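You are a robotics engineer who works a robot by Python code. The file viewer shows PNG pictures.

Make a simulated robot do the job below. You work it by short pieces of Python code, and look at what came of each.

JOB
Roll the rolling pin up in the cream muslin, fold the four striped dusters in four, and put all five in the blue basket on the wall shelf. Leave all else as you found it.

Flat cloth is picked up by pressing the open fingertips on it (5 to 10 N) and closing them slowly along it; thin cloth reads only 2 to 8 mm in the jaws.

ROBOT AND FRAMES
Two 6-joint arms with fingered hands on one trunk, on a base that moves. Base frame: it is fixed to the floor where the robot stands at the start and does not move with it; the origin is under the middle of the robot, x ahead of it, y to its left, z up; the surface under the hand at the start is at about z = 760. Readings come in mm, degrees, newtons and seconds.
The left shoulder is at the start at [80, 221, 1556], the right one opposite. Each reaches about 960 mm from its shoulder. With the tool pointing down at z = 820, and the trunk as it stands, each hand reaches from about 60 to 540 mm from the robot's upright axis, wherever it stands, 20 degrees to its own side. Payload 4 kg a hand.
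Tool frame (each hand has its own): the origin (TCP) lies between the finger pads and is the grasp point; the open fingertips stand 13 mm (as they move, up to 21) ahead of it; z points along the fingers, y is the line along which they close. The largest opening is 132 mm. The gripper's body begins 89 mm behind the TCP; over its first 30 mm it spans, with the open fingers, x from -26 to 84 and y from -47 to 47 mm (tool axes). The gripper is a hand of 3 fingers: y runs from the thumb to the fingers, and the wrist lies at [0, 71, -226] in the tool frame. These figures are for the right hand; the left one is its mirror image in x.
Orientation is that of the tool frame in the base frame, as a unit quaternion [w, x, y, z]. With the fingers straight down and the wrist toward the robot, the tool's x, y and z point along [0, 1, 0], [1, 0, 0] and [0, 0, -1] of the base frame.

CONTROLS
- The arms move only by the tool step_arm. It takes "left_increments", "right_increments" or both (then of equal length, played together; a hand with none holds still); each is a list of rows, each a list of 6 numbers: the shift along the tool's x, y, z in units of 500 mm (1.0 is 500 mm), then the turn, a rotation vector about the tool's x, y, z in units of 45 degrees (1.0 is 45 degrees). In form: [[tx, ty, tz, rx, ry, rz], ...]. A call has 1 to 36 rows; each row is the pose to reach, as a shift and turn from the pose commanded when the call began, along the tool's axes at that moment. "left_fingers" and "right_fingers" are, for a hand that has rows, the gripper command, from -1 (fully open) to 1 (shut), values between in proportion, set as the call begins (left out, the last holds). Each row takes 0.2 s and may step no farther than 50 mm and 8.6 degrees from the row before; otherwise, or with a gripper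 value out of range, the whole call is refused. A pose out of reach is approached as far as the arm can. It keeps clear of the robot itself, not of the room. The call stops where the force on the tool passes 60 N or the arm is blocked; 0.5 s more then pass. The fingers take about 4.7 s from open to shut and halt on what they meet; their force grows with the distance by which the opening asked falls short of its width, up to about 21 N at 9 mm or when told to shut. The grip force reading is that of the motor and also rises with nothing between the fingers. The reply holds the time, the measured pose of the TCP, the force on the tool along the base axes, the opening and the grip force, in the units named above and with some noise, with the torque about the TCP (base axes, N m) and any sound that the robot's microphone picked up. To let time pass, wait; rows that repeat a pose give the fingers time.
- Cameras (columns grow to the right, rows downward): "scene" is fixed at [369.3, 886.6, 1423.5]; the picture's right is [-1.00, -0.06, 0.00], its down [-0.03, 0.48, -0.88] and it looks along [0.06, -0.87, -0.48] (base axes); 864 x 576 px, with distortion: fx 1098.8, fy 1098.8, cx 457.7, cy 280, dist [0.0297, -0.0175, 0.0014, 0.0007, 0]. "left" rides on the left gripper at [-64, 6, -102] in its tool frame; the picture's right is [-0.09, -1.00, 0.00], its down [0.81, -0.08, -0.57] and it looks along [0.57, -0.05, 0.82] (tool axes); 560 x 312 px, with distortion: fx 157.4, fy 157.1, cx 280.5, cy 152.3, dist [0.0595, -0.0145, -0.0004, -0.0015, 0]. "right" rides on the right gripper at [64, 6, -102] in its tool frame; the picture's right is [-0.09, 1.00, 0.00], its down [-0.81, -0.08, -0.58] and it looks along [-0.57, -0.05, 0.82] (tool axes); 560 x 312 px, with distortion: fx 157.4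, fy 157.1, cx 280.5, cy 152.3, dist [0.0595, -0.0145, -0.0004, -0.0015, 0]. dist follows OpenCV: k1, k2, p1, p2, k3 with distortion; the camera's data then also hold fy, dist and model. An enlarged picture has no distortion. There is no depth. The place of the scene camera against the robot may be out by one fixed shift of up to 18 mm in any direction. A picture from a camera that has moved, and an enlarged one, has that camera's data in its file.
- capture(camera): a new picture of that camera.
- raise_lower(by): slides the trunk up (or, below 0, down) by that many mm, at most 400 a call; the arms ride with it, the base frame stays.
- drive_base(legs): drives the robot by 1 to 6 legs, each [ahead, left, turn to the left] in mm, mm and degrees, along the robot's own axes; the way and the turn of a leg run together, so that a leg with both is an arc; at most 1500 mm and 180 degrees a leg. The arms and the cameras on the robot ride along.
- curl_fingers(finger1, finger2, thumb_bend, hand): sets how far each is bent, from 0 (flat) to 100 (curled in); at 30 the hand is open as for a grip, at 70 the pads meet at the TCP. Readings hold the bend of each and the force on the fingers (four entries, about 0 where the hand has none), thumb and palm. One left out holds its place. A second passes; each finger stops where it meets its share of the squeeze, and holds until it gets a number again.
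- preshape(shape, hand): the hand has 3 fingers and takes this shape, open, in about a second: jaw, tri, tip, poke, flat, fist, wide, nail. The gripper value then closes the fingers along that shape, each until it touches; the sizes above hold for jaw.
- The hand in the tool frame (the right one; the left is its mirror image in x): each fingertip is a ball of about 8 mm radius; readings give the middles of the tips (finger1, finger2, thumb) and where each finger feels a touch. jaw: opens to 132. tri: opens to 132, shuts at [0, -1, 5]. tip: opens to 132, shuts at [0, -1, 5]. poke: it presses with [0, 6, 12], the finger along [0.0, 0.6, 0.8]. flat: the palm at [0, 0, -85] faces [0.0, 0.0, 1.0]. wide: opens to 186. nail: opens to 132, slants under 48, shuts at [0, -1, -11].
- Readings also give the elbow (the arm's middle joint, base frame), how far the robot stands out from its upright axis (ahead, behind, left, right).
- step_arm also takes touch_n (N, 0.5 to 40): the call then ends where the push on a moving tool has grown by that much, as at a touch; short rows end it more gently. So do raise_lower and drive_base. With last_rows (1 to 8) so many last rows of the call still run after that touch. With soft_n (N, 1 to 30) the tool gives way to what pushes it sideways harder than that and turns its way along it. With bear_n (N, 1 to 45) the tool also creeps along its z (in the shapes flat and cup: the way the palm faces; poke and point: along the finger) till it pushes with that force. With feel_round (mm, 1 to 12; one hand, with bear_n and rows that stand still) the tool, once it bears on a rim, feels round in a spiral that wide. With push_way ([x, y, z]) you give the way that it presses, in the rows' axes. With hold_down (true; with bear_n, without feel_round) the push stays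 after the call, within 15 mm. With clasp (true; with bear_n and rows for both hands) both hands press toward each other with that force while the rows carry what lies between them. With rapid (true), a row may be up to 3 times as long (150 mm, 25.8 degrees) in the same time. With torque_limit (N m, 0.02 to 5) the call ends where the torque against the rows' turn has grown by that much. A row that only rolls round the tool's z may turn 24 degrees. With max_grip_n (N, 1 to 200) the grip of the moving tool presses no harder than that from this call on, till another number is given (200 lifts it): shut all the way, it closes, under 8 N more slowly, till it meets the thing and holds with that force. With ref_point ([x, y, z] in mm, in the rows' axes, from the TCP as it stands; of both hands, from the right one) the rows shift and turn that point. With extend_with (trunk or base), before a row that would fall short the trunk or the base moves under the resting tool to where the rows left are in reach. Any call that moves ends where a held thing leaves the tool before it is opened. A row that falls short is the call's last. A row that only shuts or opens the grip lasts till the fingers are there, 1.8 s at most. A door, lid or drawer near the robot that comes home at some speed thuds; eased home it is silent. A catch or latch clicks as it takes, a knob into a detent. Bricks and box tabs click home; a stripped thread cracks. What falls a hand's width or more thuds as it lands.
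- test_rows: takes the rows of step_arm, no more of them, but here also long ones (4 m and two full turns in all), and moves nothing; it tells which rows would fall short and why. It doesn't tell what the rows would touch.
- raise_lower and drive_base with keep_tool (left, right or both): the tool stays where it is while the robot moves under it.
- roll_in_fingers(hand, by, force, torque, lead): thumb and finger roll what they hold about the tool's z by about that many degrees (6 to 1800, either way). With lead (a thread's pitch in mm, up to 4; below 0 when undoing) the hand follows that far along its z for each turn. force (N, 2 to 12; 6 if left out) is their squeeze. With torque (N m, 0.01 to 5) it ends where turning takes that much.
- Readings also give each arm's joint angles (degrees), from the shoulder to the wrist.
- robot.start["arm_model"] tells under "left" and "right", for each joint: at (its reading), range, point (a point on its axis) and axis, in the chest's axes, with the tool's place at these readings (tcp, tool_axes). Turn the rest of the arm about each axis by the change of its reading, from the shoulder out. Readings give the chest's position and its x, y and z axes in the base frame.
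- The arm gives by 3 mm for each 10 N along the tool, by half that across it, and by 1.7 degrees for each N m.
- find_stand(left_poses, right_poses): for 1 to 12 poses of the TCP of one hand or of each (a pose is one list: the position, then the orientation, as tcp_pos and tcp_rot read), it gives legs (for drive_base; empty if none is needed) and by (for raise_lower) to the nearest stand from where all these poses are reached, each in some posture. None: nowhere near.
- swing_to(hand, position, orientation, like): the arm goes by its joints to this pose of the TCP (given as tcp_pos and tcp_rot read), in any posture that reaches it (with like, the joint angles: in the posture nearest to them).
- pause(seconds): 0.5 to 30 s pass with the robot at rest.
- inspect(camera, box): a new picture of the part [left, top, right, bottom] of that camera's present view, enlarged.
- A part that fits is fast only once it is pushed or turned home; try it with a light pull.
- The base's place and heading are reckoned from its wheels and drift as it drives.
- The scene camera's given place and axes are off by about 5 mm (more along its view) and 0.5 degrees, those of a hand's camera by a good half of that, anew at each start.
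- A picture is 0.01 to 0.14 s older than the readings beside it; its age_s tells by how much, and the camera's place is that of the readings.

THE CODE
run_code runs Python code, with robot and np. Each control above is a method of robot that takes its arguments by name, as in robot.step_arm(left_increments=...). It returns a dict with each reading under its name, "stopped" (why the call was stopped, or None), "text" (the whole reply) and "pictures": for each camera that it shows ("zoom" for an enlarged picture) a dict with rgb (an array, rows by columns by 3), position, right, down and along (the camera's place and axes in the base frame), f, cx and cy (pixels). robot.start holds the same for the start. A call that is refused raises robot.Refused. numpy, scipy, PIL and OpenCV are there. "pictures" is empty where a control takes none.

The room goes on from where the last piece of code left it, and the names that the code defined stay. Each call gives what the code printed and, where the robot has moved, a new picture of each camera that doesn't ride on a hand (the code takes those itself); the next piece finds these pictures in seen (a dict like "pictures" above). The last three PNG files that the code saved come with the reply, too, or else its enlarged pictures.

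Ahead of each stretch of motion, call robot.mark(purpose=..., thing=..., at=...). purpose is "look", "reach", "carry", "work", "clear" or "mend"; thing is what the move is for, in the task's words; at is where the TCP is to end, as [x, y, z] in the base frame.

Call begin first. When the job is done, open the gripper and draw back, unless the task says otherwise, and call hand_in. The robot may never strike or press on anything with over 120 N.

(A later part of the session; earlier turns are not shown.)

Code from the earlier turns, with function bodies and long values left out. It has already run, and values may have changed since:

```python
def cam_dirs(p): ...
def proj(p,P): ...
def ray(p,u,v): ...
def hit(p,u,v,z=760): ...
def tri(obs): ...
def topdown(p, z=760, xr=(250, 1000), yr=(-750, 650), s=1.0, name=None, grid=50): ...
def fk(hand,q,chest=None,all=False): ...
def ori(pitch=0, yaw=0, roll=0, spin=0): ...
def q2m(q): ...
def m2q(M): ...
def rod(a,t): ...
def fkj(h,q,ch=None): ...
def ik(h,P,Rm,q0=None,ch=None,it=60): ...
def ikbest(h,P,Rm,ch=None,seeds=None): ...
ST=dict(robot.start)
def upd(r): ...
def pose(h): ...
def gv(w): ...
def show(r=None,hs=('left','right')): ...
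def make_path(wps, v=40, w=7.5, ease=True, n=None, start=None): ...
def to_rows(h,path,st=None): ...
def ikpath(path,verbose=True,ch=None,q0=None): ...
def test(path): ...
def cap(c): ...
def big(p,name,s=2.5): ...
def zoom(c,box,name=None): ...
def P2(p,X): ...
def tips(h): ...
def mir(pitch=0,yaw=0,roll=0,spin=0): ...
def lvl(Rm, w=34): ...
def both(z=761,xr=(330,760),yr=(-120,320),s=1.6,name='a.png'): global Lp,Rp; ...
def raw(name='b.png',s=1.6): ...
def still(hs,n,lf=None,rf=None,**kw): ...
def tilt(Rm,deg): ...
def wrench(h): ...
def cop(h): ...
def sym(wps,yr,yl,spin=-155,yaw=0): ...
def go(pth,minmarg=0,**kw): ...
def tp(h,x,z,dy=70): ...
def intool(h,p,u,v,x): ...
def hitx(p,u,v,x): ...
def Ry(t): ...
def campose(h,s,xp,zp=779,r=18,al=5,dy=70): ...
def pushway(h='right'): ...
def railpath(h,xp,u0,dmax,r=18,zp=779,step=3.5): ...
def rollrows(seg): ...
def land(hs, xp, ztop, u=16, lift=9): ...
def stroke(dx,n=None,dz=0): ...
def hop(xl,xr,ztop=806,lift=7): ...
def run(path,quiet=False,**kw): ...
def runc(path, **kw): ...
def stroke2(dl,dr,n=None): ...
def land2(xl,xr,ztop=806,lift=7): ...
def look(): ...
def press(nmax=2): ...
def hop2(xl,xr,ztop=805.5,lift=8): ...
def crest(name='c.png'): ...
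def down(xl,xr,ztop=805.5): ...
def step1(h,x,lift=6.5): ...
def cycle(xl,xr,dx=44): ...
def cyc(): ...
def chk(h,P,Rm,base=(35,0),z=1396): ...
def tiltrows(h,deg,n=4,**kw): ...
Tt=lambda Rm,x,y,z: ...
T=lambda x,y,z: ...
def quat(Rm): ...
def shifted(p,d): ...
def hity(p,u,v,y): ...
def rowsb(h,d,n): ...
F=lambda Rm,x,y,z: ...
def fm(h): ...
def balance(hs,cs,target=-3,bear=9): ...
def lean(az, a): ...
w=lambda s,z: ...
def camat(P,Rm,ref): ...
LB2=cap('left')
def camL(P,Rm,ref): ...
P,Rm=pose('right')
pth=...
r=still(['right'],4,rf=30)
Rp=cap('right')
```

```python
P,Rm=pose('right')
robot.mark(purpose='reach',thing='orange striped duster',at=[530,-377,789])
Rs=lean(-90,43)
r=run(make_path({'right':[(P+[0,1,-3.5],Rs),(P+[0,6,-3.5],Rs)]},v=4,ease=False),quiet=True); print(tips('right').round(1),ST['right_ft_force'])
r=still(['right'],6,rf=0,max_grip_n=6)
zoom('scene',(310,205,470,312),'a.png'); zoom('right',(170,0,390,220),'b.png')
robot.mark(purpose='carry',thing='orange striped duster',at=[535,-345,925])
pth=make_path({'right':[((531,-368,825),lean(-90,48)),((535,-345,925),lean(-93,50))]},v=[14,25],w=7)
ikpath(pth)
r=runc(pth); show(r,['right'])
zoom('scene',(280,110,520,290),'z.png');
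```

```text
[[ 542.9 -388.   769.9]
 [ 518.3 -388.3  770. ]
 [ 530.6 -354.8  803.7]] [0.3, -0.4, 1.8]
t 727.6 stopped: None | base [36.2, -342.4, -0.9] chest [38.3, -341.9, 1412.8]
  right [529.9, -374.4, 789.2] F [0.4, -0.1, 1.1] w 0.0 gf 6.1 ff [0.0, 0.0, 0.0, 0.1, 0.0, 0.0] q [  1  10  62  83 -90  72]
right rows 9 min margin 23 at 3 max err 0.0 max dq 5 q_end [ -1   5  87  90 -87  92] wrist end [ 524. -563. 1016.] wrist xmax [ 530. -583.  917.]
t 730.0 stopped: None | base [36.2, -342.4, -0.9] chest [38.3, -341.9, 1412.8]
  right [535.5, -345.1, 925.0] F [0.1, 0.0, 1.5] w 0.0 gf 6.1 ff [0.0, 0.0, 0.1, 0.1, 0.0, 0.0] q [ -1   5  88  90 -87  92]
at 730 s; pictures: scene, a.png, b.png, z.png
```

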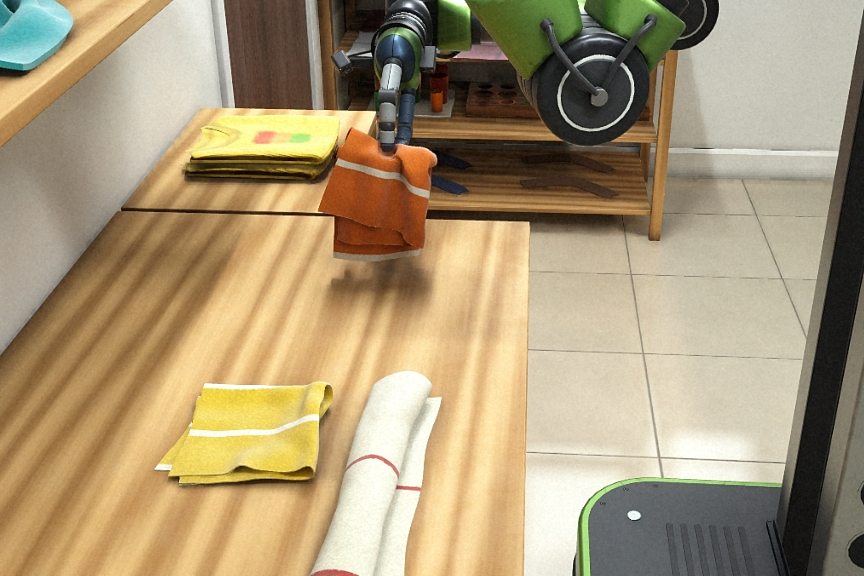

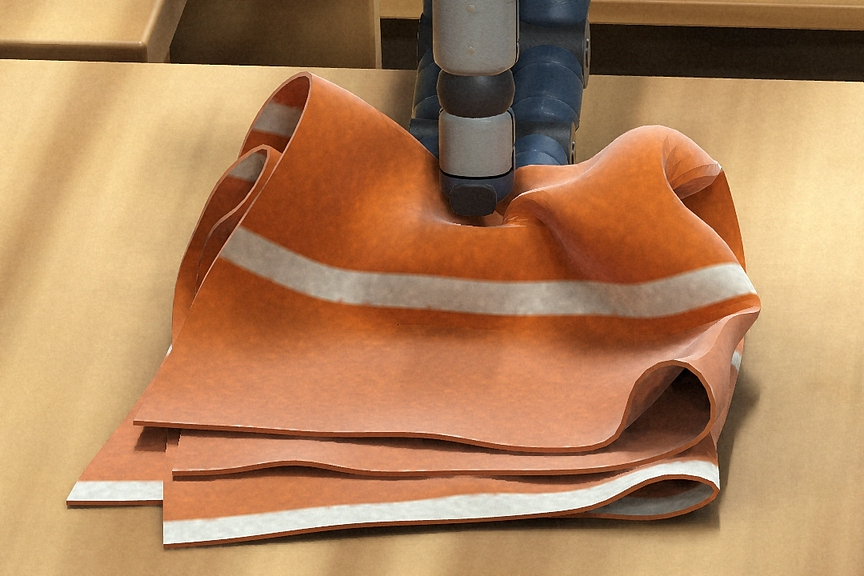

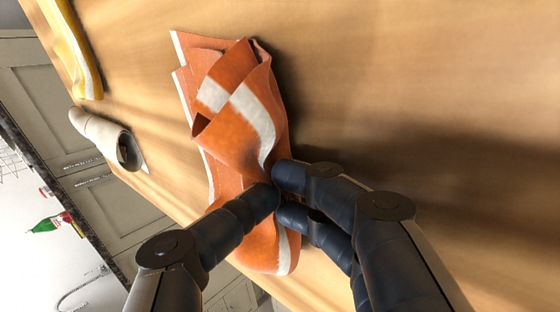

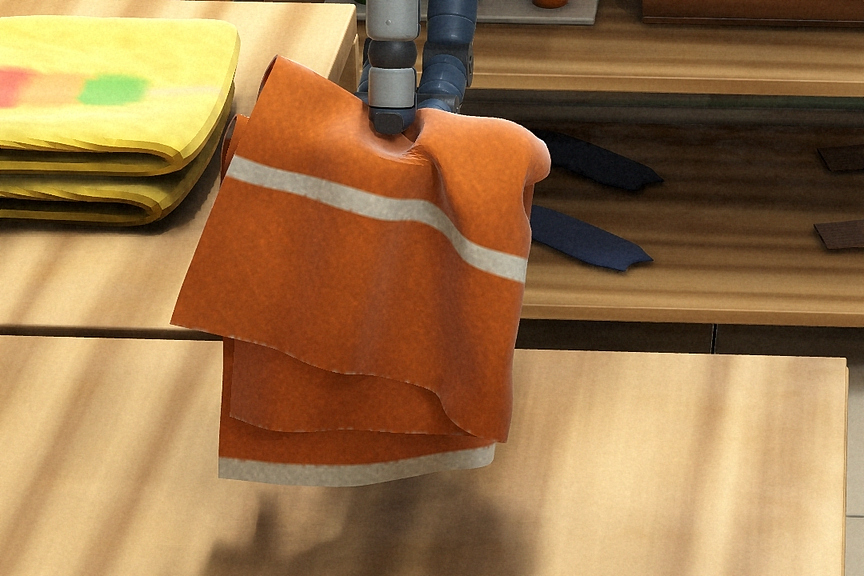

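```python
robot.mark(purpose='carry',thing='orange striped duster',at=[786,-392,1215])
r=upd(robot.raise_lower(by=110))
pth=make_path({'right':[((560,-350,1170),lean(-112,50)),((580,-350,1310),lean(-120,52)),((625,-345,1402),lean(-115,52)),((720,-325,1404),lean(-100,50)),((784,-300,1392),lean(-90,48))]},v=34,w=6)
ikpath(pth)
t=robot.test_rows(**{h+'_increments':to_rows(h,l) for h,l in pth.items()})['text']; print(t[:100]); assert 'every row is in reach' in t
r=runc(pth); show(r)
Rp=cap('right'); Lp=cap('left'); big(Rp,'a.png'); big(Lp,'b.png')
```

```text
right rows 19 min margin 19 at 9 max err 0.1 max dq 14 q_end [ -5  62  52  86 -87 115] wrist end [ 784. -515. 1490.] wrist xmax [ 784. -515. 1490.]
every row is in reach
right fingertips at the last pose, as now bent (base frame): [[796.0, -297.0, 
t 737.1 stopped: None | base [36.2, -342.4, -0.9] chest [40.2, -341.6, 1522.6]
  left [640.2, -146.1, 1410.7] F [-0.4, -0.7, 1.6] w 4.0 gf 0.0 ff [0.0, 0.1, 0.0, 0.0, 0.0, 0.1] q [  14   28  135   62 -105   94]
  right [783.7, -299.0, 1392.5] F [0.0, 0.2, 1.3] w 0.0 gf 6.0 ff [0.0, 0.1, 0.0, 0.0, 0.1, 0.0] q [ -5  61  56  86 -87 117]
at 737 s; pictures: scene, a.png, b.png
```

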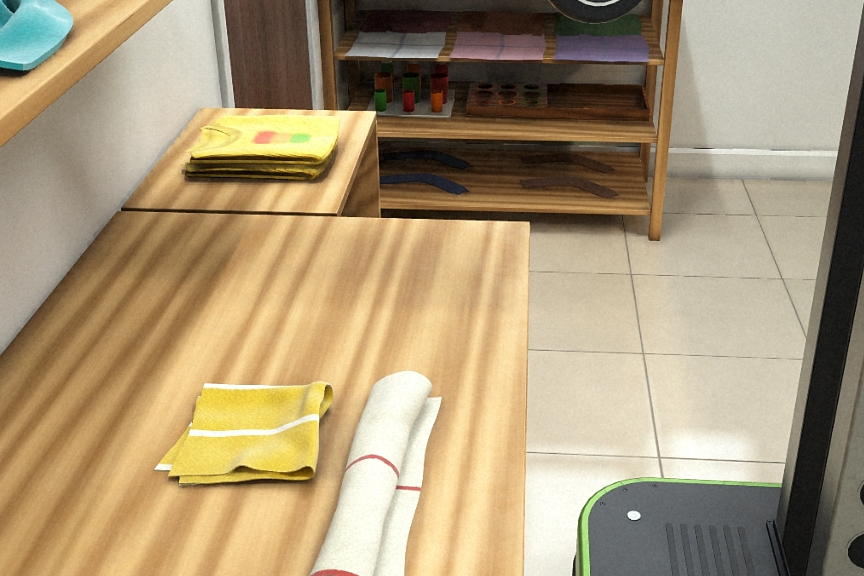

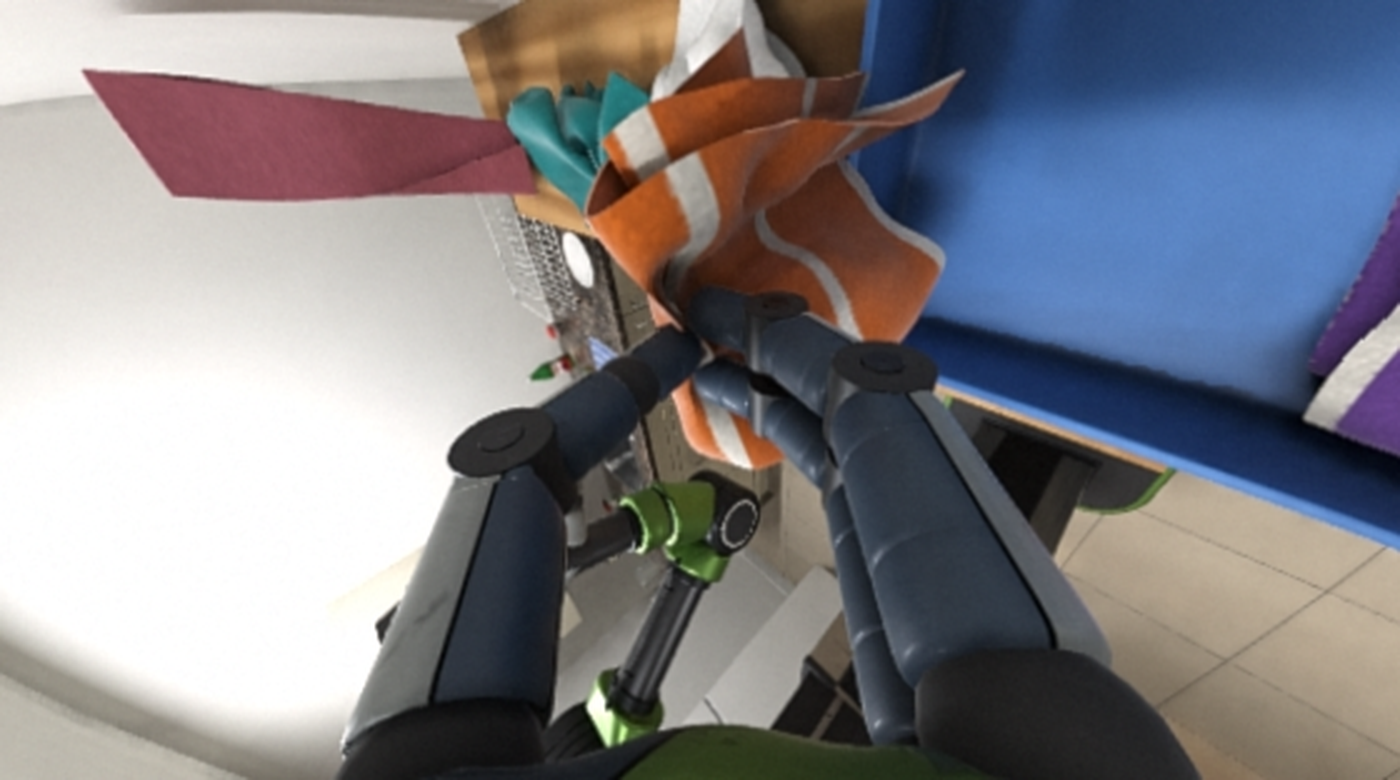

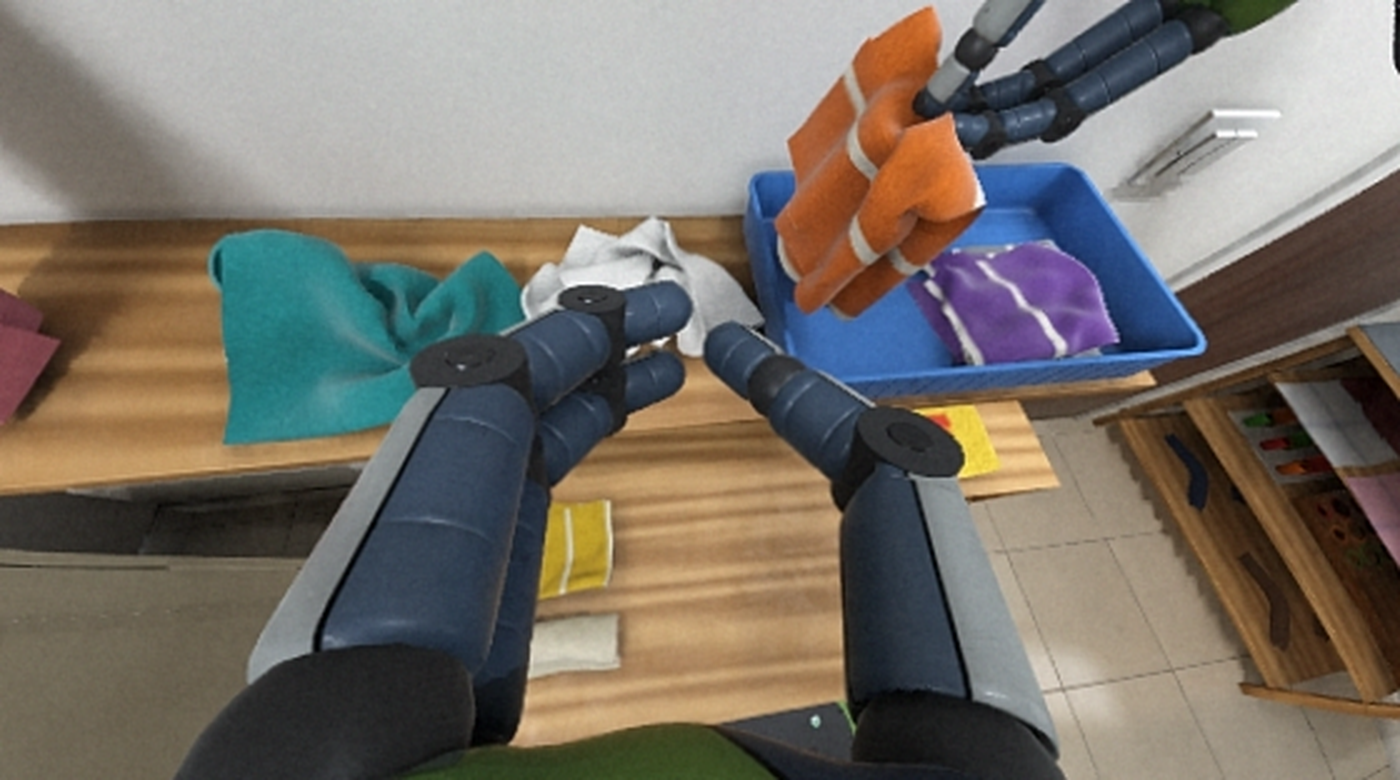

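```python
s=2.5
for n,(a,b) in dict(L1=((742,28),(788,140)),near4=((943,262),(846,319)),L3=((863,72),(779,240))).items(): print(n,tri([(Rp,a[0]/s,a[1]/s),(Lp,b[0]/s,b[1]/s)]))
for z in (1250,1260,1270): print(z,np.round(hit(Rp,963/s,70/s,z)),np.round(hit(Rp,943/s,262/s,z)),np.round(hit(Rp,863/s,72/s,z)))
print('rim',np.round(hit(Rp,866/s,20/s,1238)),np.round(hit(Rp,880/s,20/s,1238)), 'front rim',np.round(hit(Rp,1200/s,468/s,1238)))
print('white top',tri([(Lp,655/s,218/s),(LB2,662/s,258/s)]))
```

```text
L1 (array([ 865.17735708, -250.279852  , 1320.90699674]), [0.9731228736814856, 0.9731228736813434])
near4 (array([ 763.47931072, -305.69958574, 1229.06699252]), [2.350102342361651, 2.3501023423618905])
L3 (array([ 846.15184636, -257.36635899, 1243.95638059]), [3.5613764576776203, 3.561376457677929])
1250 [ 845. -300. 1250.] [ 773. -311. 1250.] [ 849. -258. 1250.]
1260 [ 845. -303. 1260.] [ 776. -314. 1260.] [ 849. -264. 1260.]
1270 [ 845. -307. 1270.] [ 780. -317. 1270.] [ 848. -270. 1270.]
rim [ 867. -249. 1238.] [ 866. -256. 1238.] front rim [ 702. -419. 1238.]
white top (array([ 902.80116494, -149.70053717, 1218.11912576]), [0.5919634613305387, 0.5919634613304996])
at 737 s; pictures: none, as the robot has not moved
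```

```python
robot.mark(purpose='carry',thing='orange striped duster',at=[786,-455,1240])
pth=make_path({'right':[((786,-284,1362),lean(-90,48)),((786,-298,1330),lean(-90,48)),((786,-350,1303),lean(-90,48)),((786,-400,1276),lean(-90,46)),((786,-435,1253),lean(-90,44)),((786,-455,1240),lean(-90,40))]},v=15,w=5)
ikpath(pth)
r=runc(pth); show(r,['right'])
zoom('right',(170,0,400,200),'a.png'); Lp=cap('left'); uv2=proj(Lp,np.array([[785,-400,1215.]]))[0]; zoom('left',(uv2[0]-70,uv2[1]-39,uv2[0]+70,uv2[1]+39),'z.png');
```

```text
right rows 19 min margin 16 at 18 max err 0.0 max dq 3 q_end [  7  57  41  81 -99  97] wrist end [ 786. -654. 1367.] wrist xmax [ 786. -501. 1450.]
t 741.6 stopped: None | base [36.2, -342.4, -0.9] chest [40.1, -342.3, 1522.7]
  right [786.5, -455.8, 1238.9] F [0.1, 0.3, 1.7] w 0.0 gf 6.3 ff [0.1, 0.1, 0.0, 0.1, 0.0, 0.1] q [  7  56  44  82 -99  98]
at 742 s; pictures: scene, a.png, z.png
```

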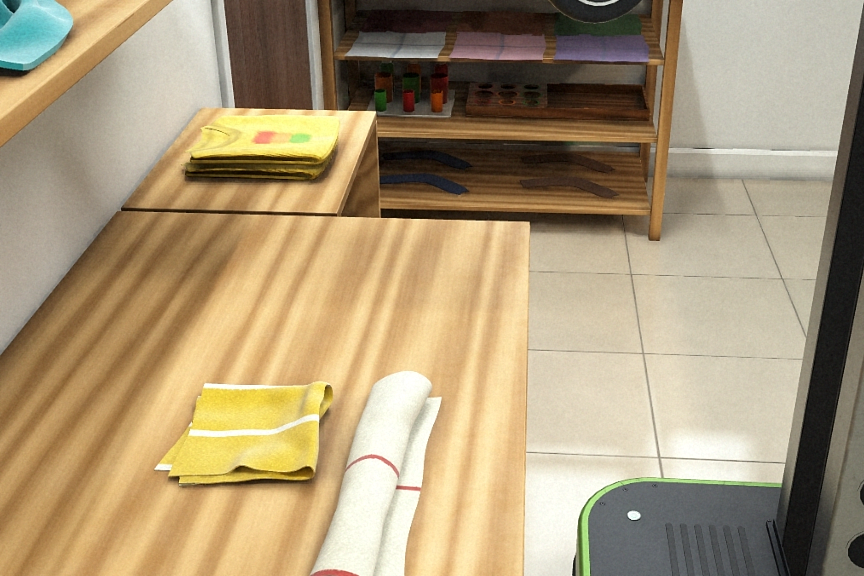

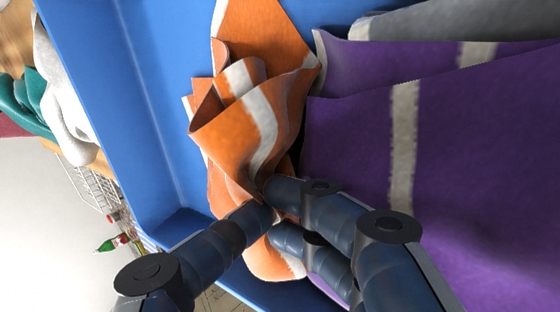

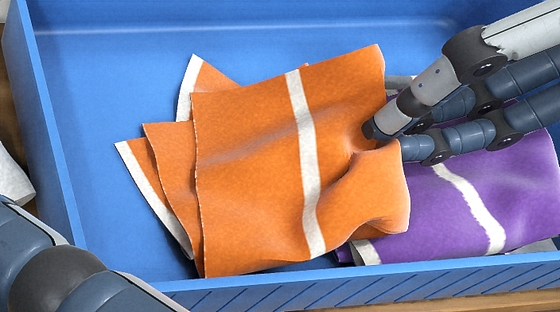

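```python
pl=zoom('left',(uv2[0]-70,uv2[1]-39,uv2[0]+70,uv2[1]+39))
for n,(u,v,z) in dict(L4=(194,54,1183),L3=(114,143,1183),L2=(142,124,1190),L1=(191,93,1200)).items(): print(n,np.round(hit(pl,u,v,z)))
Rp=cap('right'); big(Rp,'b.png'); topdown(Lp,1186,(690,940),(-500,-240),3.2,'a.png');
```

```text
L4 [ 903. -390. 1183.]
L3 [ 829. -310. 1183.]
L2 [ 838. -329. 1190.]
L1 [ 853. -364. 1200.]
at 742 s; pictures: b.png, a.png
```

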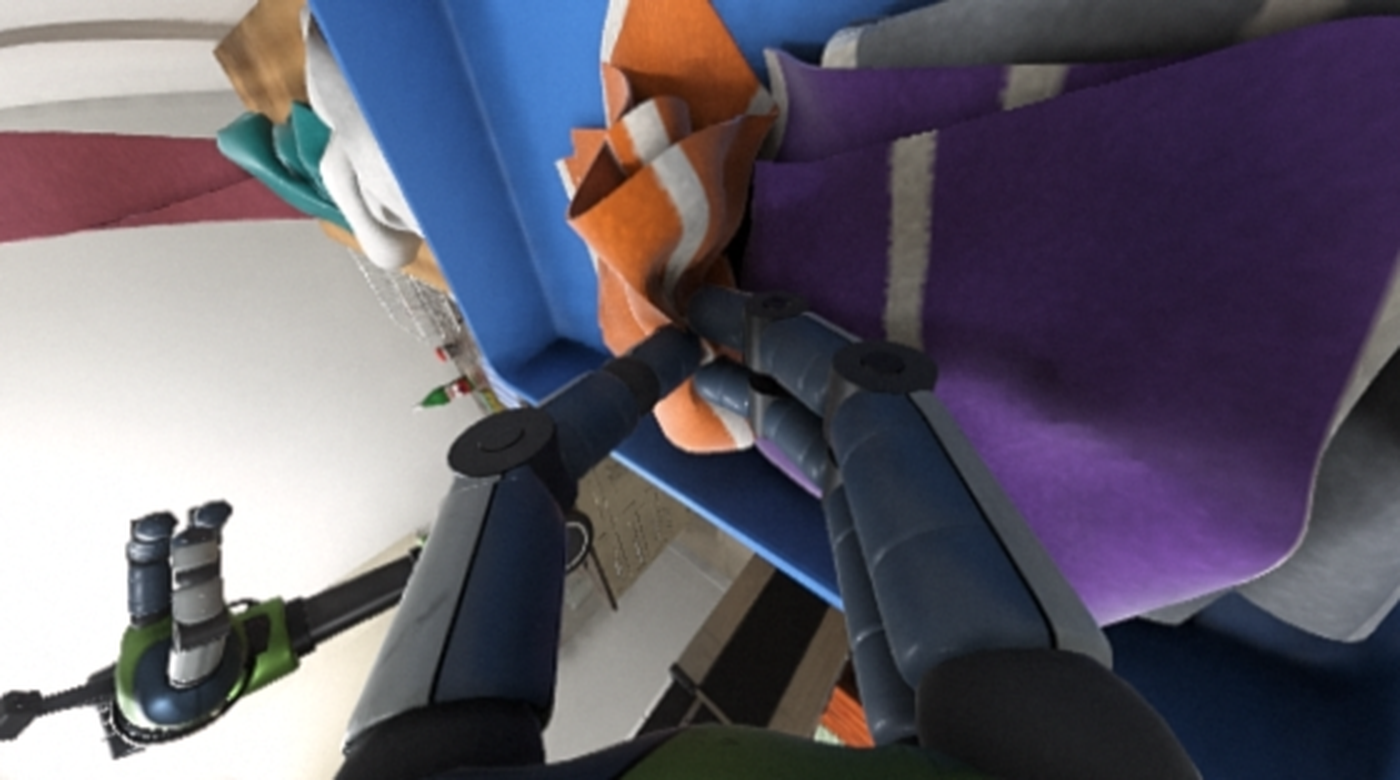

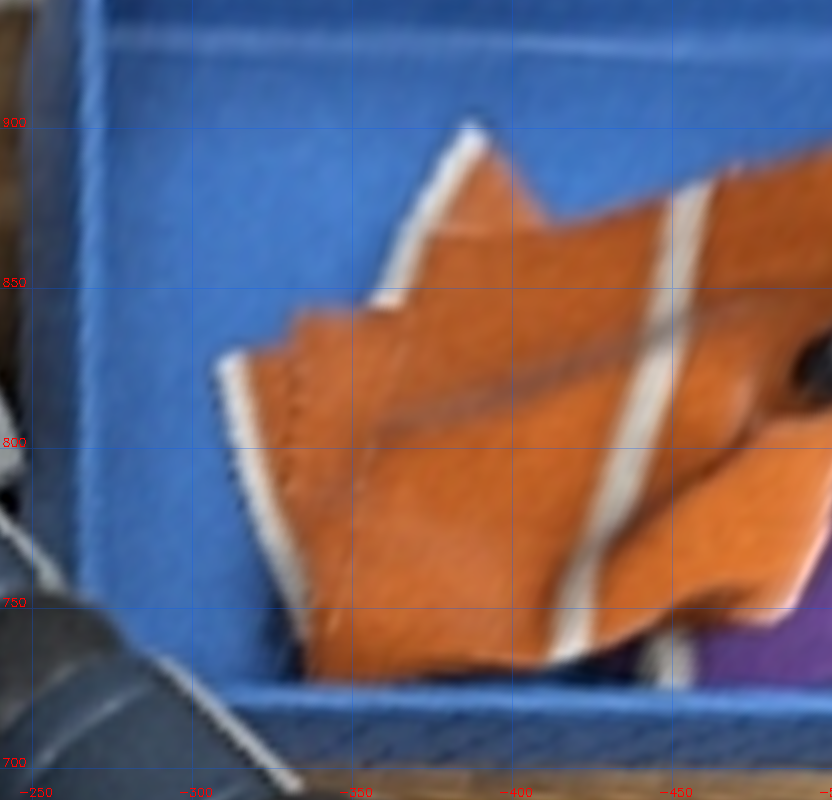

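```python
robot.mark(purpose='mend',thing='orange striped duster',at=[505,-250,945])
pth=make_path({'right':[((786,-425,1285),lean(-90,44)),((784,-385,1380),lean(-90,46)),((760,-372,1415),lean(-95,48)),((660,-360,1418),lean(-110,50)),((585,-350,1380),lean(-118,52)),((560,-325,1230),lean(-112,48)),((508,-245,1060),lean(-95,40))]},v=[22,28,34,36,38,40,40],w=6)
ikpath(pth)
t=robot.test_rows(**{h+'_increments':to_rows(h,l) for h,l in pth.items()})['text']; print(t[:100]); assert 'every row is in reach' in t
r=runc(pth)
r=upd(robot.raise_lower(by=-110)); show(r)
zoom('right',(170,0,400,220),'a.png'); zoom('scene',(280,110,520,310),'z.png'); Lp=cap('left'); big(Lp,'b.png')
```

```text
right rows 24 min margin 16 at 0 max err 0.1 max dq 15 q_end [-19   3 100  75 -71 107] wrist end [ 491. -443. 1187.] wrist xmax [ 786. -646. 1377.]
every row is in reach
right fingertips at the last pose, as now bent (base frame): [[520.0, -244.0, 
t 749.7 stopped: None | base [36.2, -342.4, -0.9] chest [37.9, -341.5, 1412.3]
  left [640.1, -146.0, 1301.3] F [-0.1, -0.8, 2.0] w 4.0 gf 0.0 ff [0.1, 0.0, 0.0, 0.1, 0.0, 0.1] q [  14   28  134   62 -105   94]
  right [507.6, -244.4, 951.3] F [0.5, 0.3, 1.4] w 0.0 gf 6.0 ff [0.0, 0.1, 0.1, 0.0, 0.0, 0.0] q [-19   2 101  74 -71 108]
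at 750 s; pictures: scene, a.png, z.png, b.png
```

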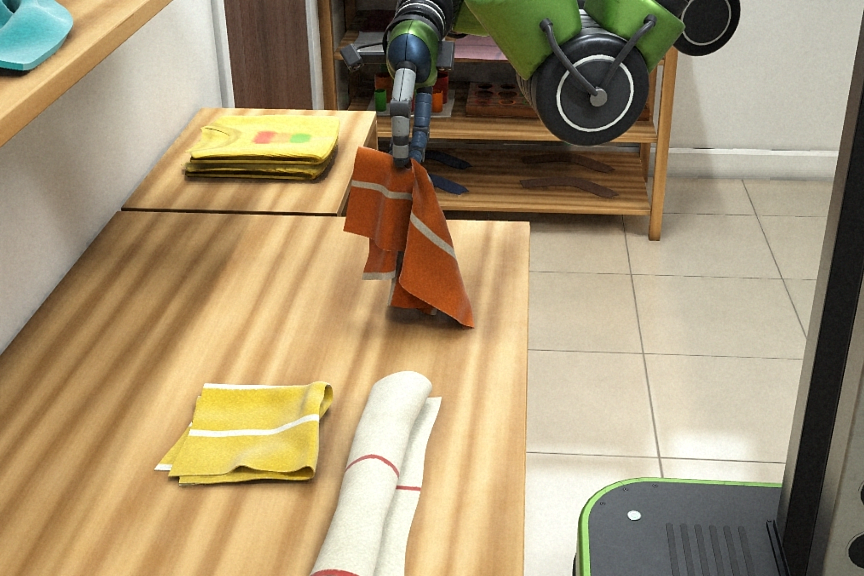

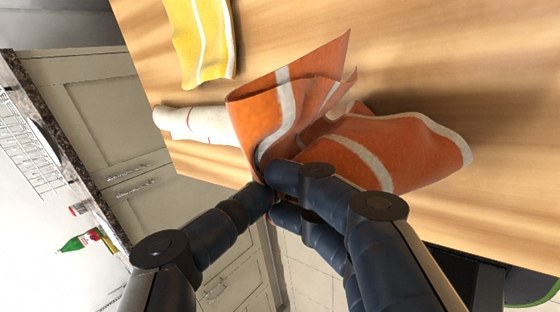

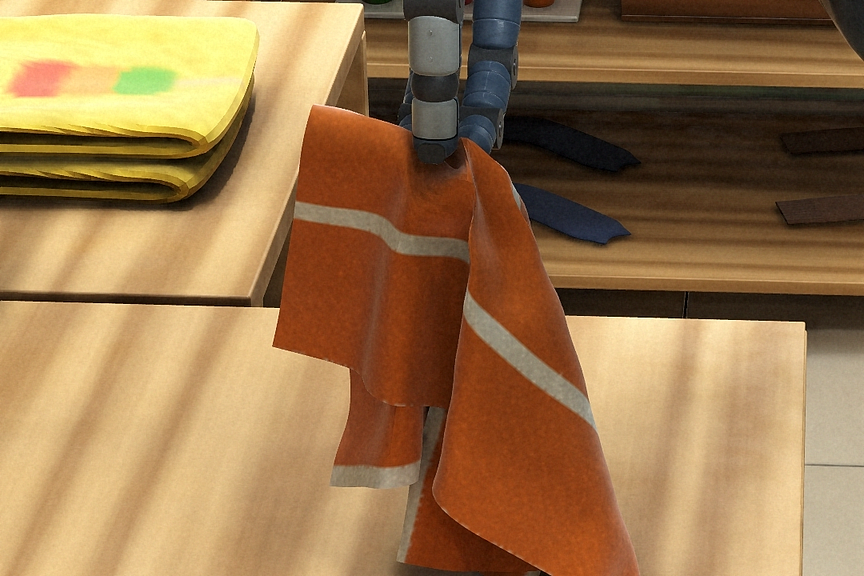

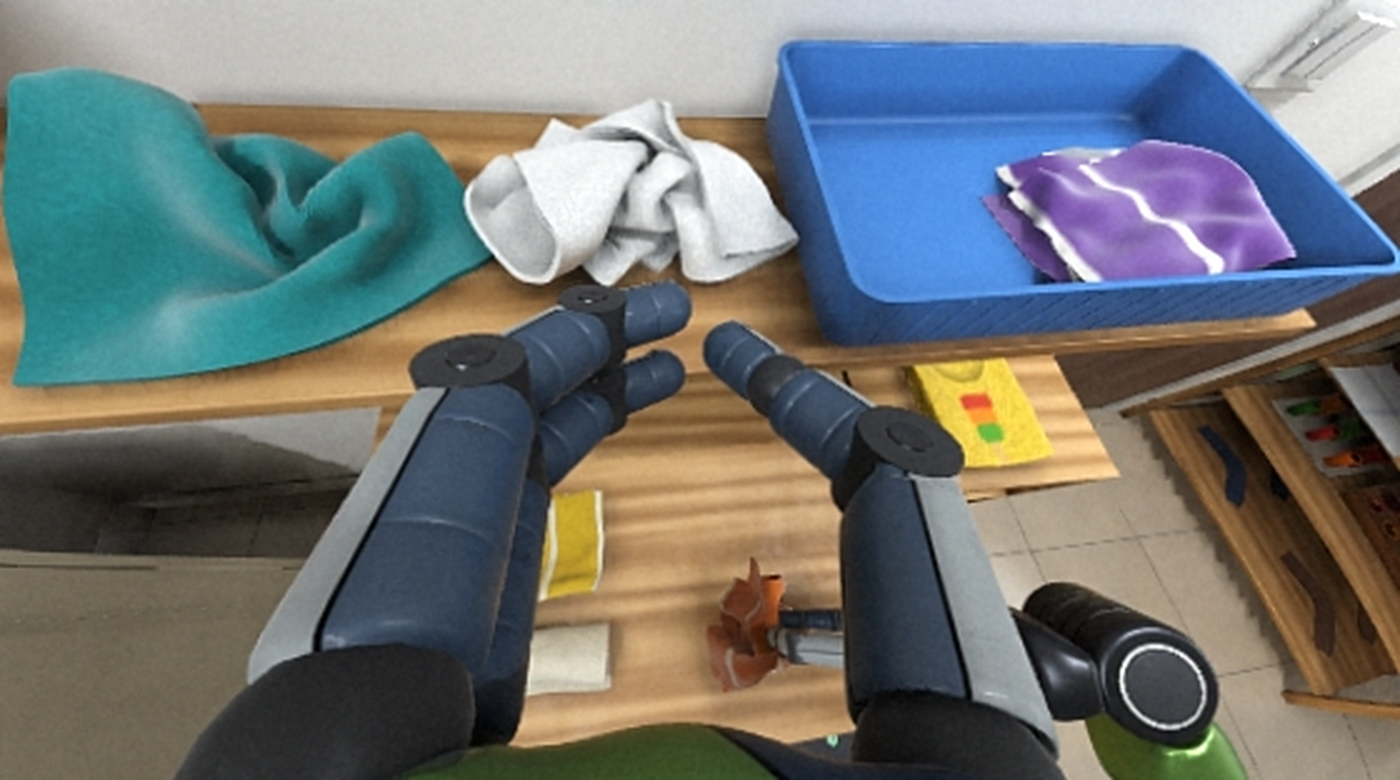

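```python
robot.mark(purpose='mend',thing='orange striped duster',at=[575,-270,1065])
RLg=ori(62,-8,0,88)
pth=make_path({'right':[((540,-255,1010),lean(-92,32)),((575,-270,1065),lean(-90,28))],
               'left':[((560,-100,1100),ori(58,-10,0,90)),((440,-150,920),RLg)]},v=40,w=7)
ikpath(pth)
t=robot.test_rows(**{h+'_increments':to_rows(h,l) for h,l in pth.items()})['text']; print(t[:400])
```

```text
right rows 14 min margin 25 at 13 max err 0.1 max dq 2 q_end [-16  22 101  64 -90 126] wrist end [ 575. -438. 1231.] wrist xmax [ 575. -438. 1231.]
left rows 14 min margin 11 at 0 max err 0.0 max dq 7 q_end [ 28 -35 122  68 -78  19] wrist end [ 254.  -52. 1028.] wrist xmax [ 457.  -37. 1403.]
left hand would fall short: row 11, 12, 13, 14 (row 11: the arm would meet the robot's body; short by 23.0 mm and 0.0 degrees; the last pose is in reach with the trunk moved by -650.0 mm; with extend_with the robot looks for a place from which the rows are in reach)
left fingertips at the last pose, as now bent (base frame): [[453.0, -142.0, 928.0], [442.0, -140.0, 906.0], [443.0, -162.0, 917.0]]
at 750 s; pictures: scene
```

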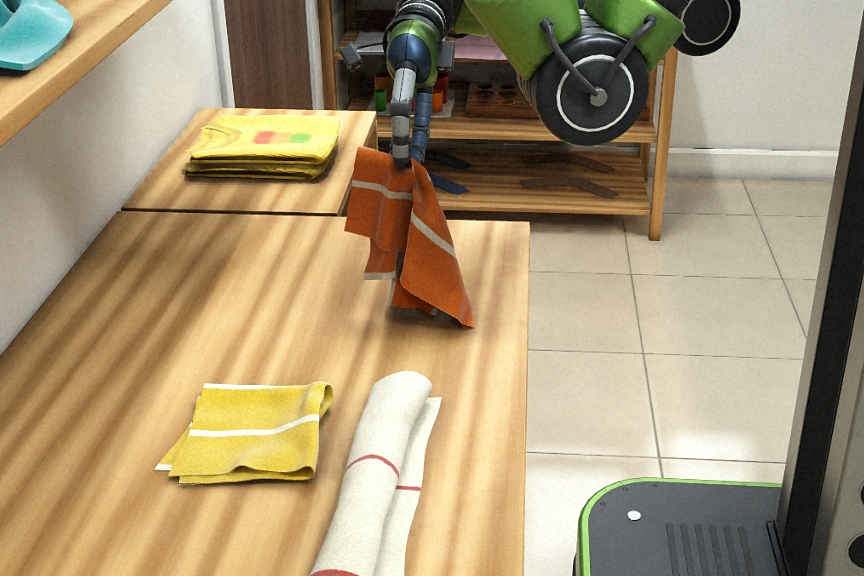

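```python
pth=make_path({'right':[((540,-255,1010),lean(-92,32)),((575,-270,1065),lean(-90,28))]},v=28,w=7)
r=go(pth)
zoom('scene',(220,10,520,260),'z.png'); Rp=cap('right'); big(Rp,'a.png'); Lp=cap('left'); u=proj(Lp,np.array([[560,-260,960.]]))[0]; print(u); zoom('left',(u[0]-70,u[1]-55,u[0]+70,u[1]+55),'b.png');
```

```text
t 752.6 stopped: None | base [36.2, -342.5, -0.9] chest [38.8, -341.4, 1412.3]
  right [575.2, -270.6, 1063.8] F [-0.5, 0.4, 0.9] w 0.0 gf 6.0 ff [0.0, 0.1, 0.1, 0.1, 0.0, 0.0] q [-16  21 102  64 -90 126]
[317.78122295 229.09567095]
at 753 s; pictures: scene, z.png, a.png, b.png
```

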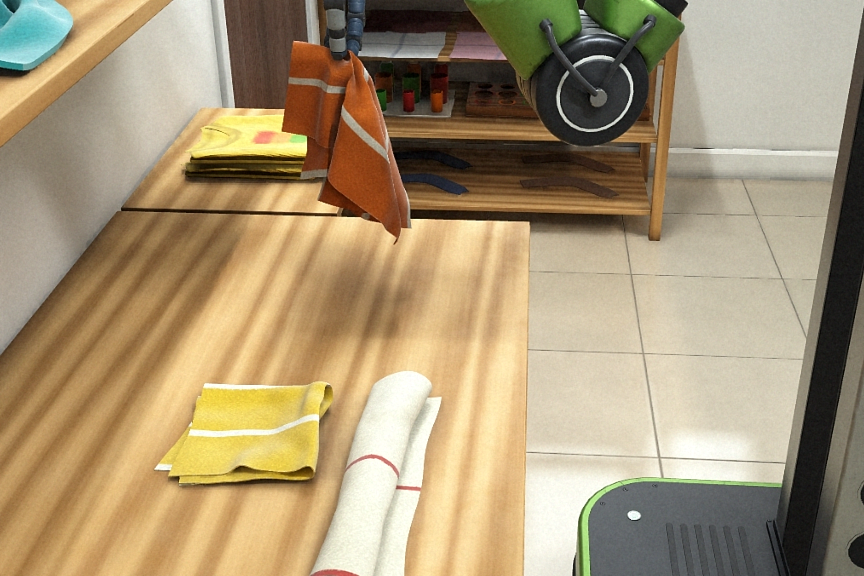

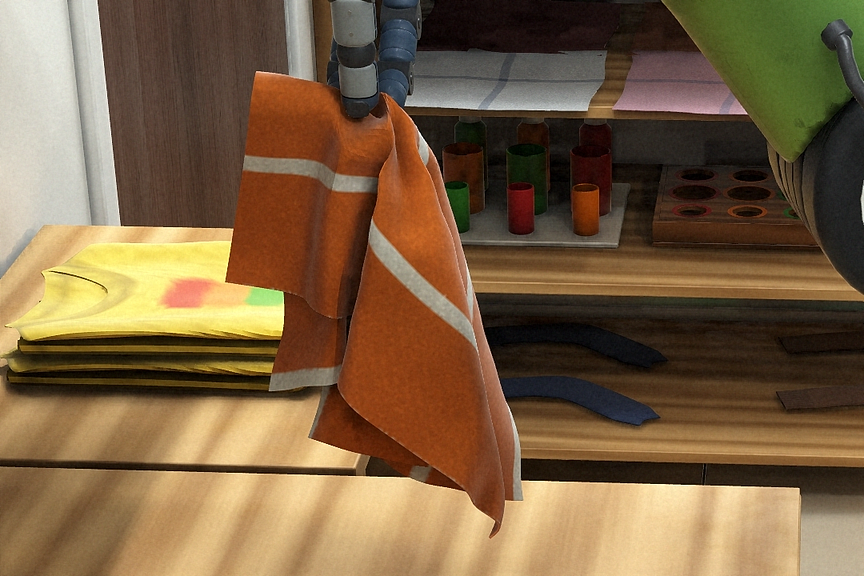

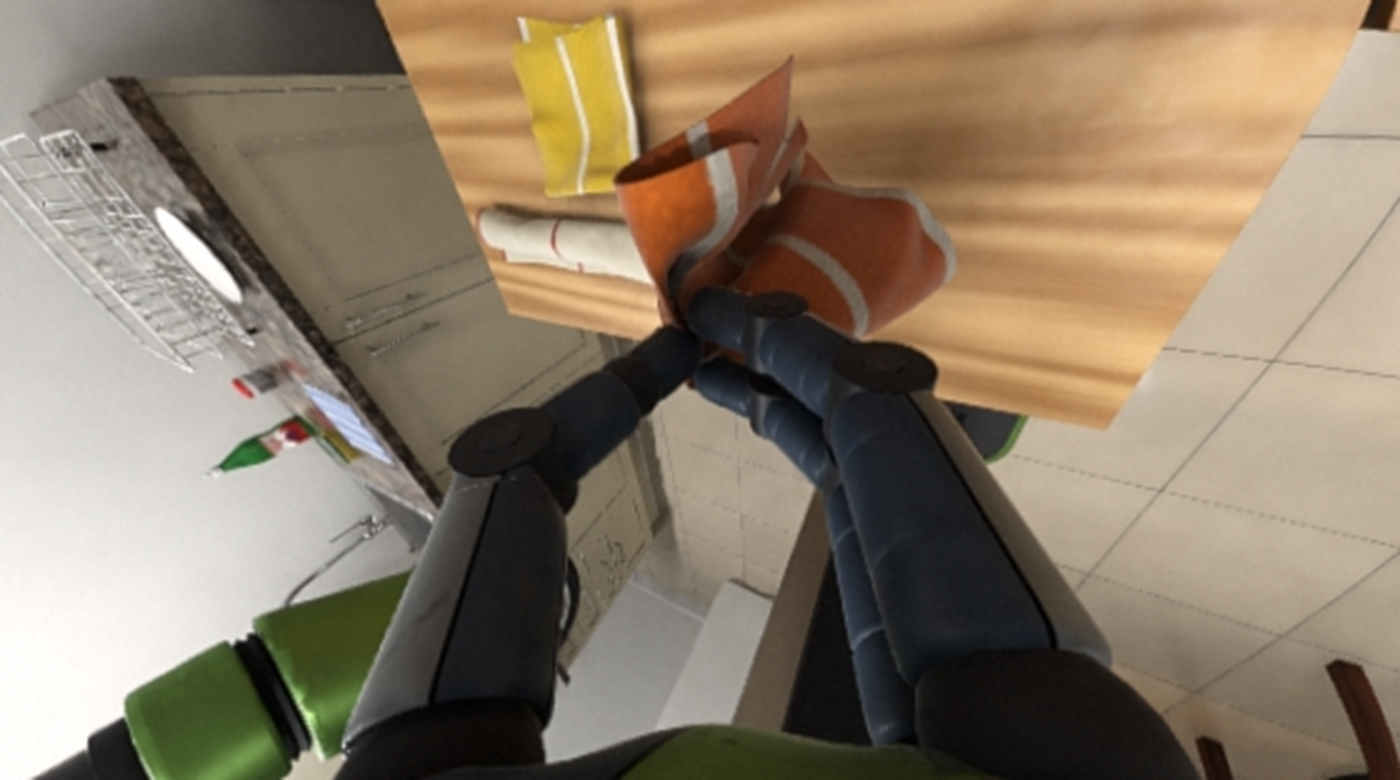

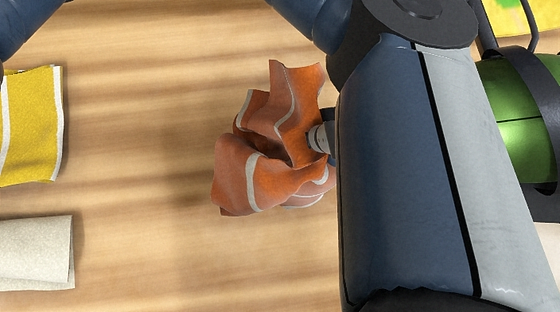

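```python
RLg=ori(76,-42,0,90)
pth=make_path({'right':[((572,-310,1090),lean(-112,29)),((570,-350,1112),lean(-135,30))],
               'left':[((560,-110,1090),ori(62,-18,0,90)),((470,-205,895),RLg)]},v=40,w=7)
ikpath(pth)
robot.mark(purpose='mend',thing='orange striped duster',at=[470,-205,895])
r=go(pth,lf=30)
pzE=zoom('scene',(240,0,510,240),'z.png'); Rp=cap('right'); Lp=cap('left'); big(Lp,'b.png')
```

```text
right rows 14 min margin 13 at 13 max err 0.1 max dq 4 q_end [-16   8 130  30 -72 159] wrist end [ 447. -473. 1272.] wrist xmax [ 571. -442. 1231.]
left rows 14 min margin 8 at 11 max err 0.0 max dq 10 q_end [  27  -16   97   76 -107   -4] wrist end [355.  -6. 950.] wrist xmax [ 457.  -35. 1401.]
t 756.8 stopped: None | base [36.2, -342.4, -0.9] chest [36.9, -341.9, 1412.3]
  right [570.2, -350.5, 1112.4] F [1.0, 0.0, 0.8] w 0.0 gf 5.9 ff [0.1, 0.0, 0.0, 0.1, 0.0, 0.0] q [-16   8 130  29 -73 159]
  left [470.4, -205.7, 894.8] F [0.5, 0.1, 1.4] w 29.7 gf 0.1 ff [0.0, 0.1, 0.0, 0.0, 0.0, 0.0] q [  27  -16   97   76 -107   -4]
at 757 s; pictures: scene, z.png, b.png
```

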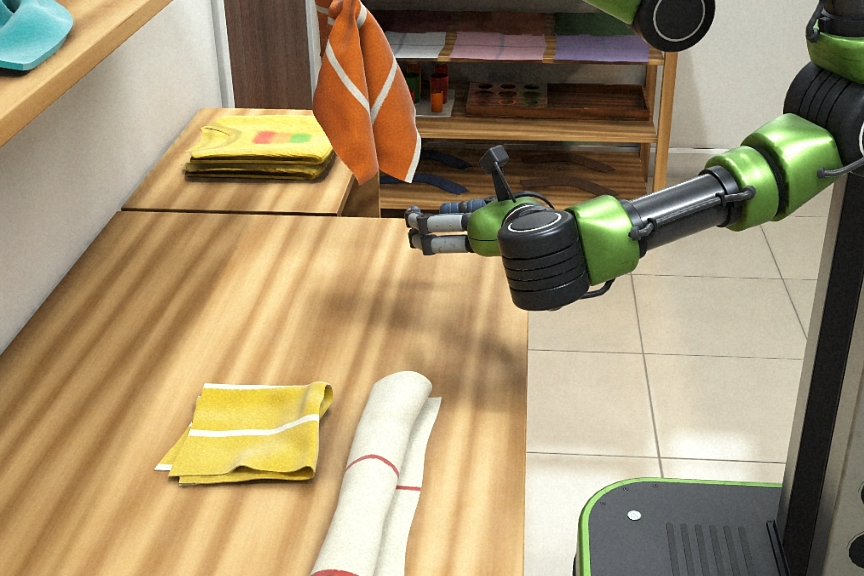

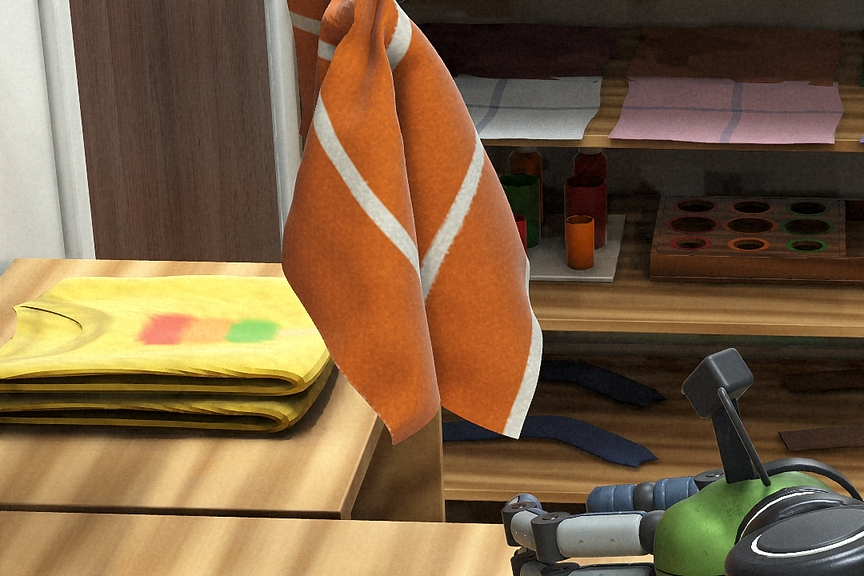

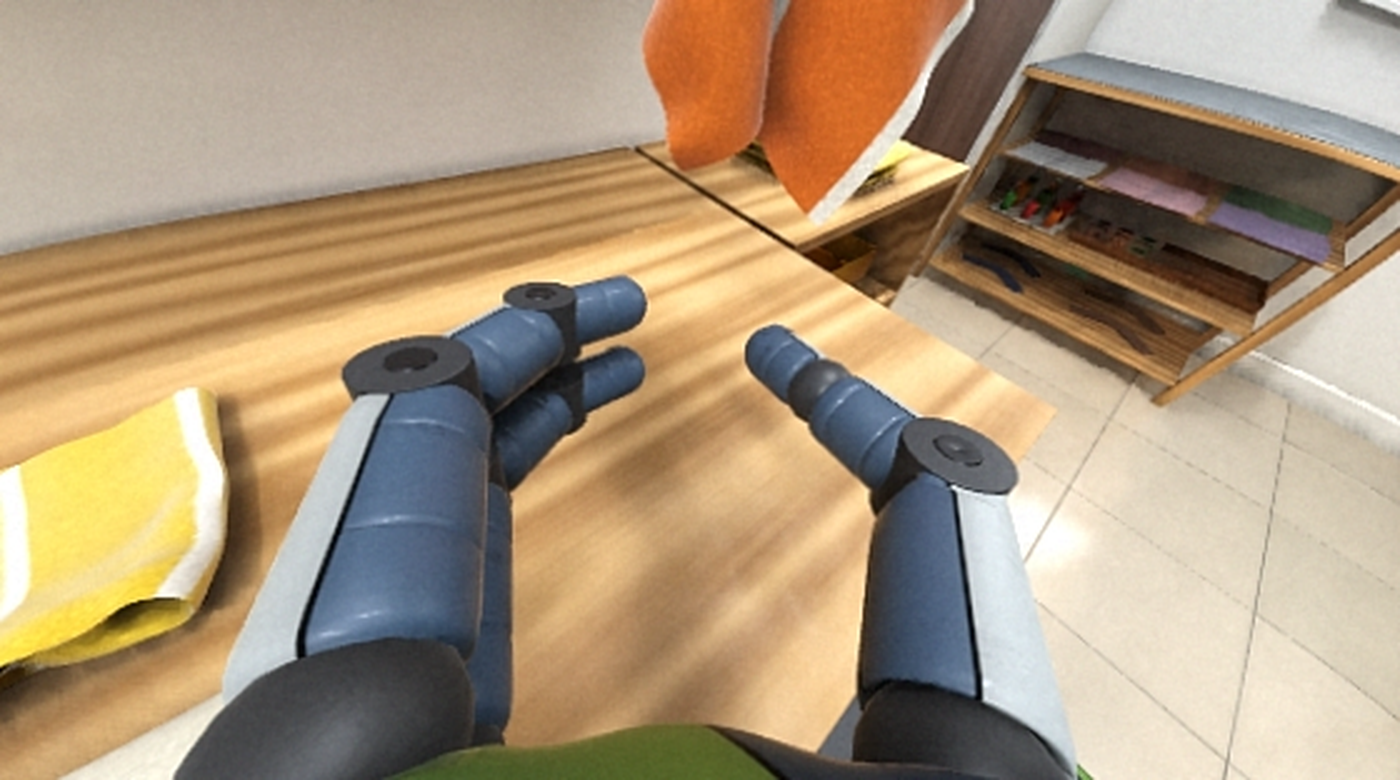

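```python
s=2.5
def on_curve(pa,ua,pb,poly):
    best=None
    poly=np.array(poly,float)
    for i in range(len(poly)-1):
        for t in np.linspace(0,1,21):
            q=poly[i]*(1-t)+poly[i+1]*t; X,e=tri([(pa,*ua),(pb,*q)])
            if best is None or e[0]<best[1]: best=(X,e[0])
    return np.round(best[0]),round(best[1],1)
print('L2',tri([(Lp,681/s,170/s),(pzE,393,444)])); print('L3',tri([(Lp,815/s,222/s),(pzE,518,438)]))
pl2=[(393,444),(345,385),(310,320),(283,268)]
for u in [(667,140),(665,110),(650,75)]: print('plain edge',on_curve(Lp,(u[0]/s,u[1]/s),pzE,pl2))
print('side edge L2',tri([(Lp,757/s,133/s),(pzE,440,405)]))
pl3=[(518,438),(535,385),(541,330),(530,265)]
for u in [(860,182),(900,135),(925,85)]: print('stripe edge',on_curve(Lp,(u[0]/s,u[1]/s),pzE,pl3))
for u in [(790,195),(768,160)]: print('side edge L3',on_curve(Lp,(u[0]/s,u[1]/s),pzE,[(518,438),(440,405),(420,390)]))
big(Rp,'a.png')
```

```text
L2 (array([ 556.80452869, -266.68424866,  907.64976549]), [0.490542389586959, 0.49054238958682933])
L3 (array([ 499.5650633 , -294.55656265,  900.8580392 ]), [0.1773243654181801, 0.17732436541812963])
plain edge (array([ 562., -262.,  918.]), 0.2)
plain edge (array([ 570., -267.,  926.]), 0.0)
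plain edge (array([ 576., -264.,  936.]), 0.1)
side edge L2 (array([ 536.2780472 , -288.65874973,  922.21548289]), [2.371562061887139, 2.371562061887255])
stripe edge (array([ 494., -310.,  916.]), 0.3)
stripe edge (array([ 492., -323.,  932.]), 0.1)
stripe edge (array([ 491., -323.,  947.]), 0.3)
side edge L3 (array([ 512., -290.,  909.]), 0.0)
side edge L3 (array([ 532., -295.,  915.]), 0.1)
at 757 s; pictures: a.png
```

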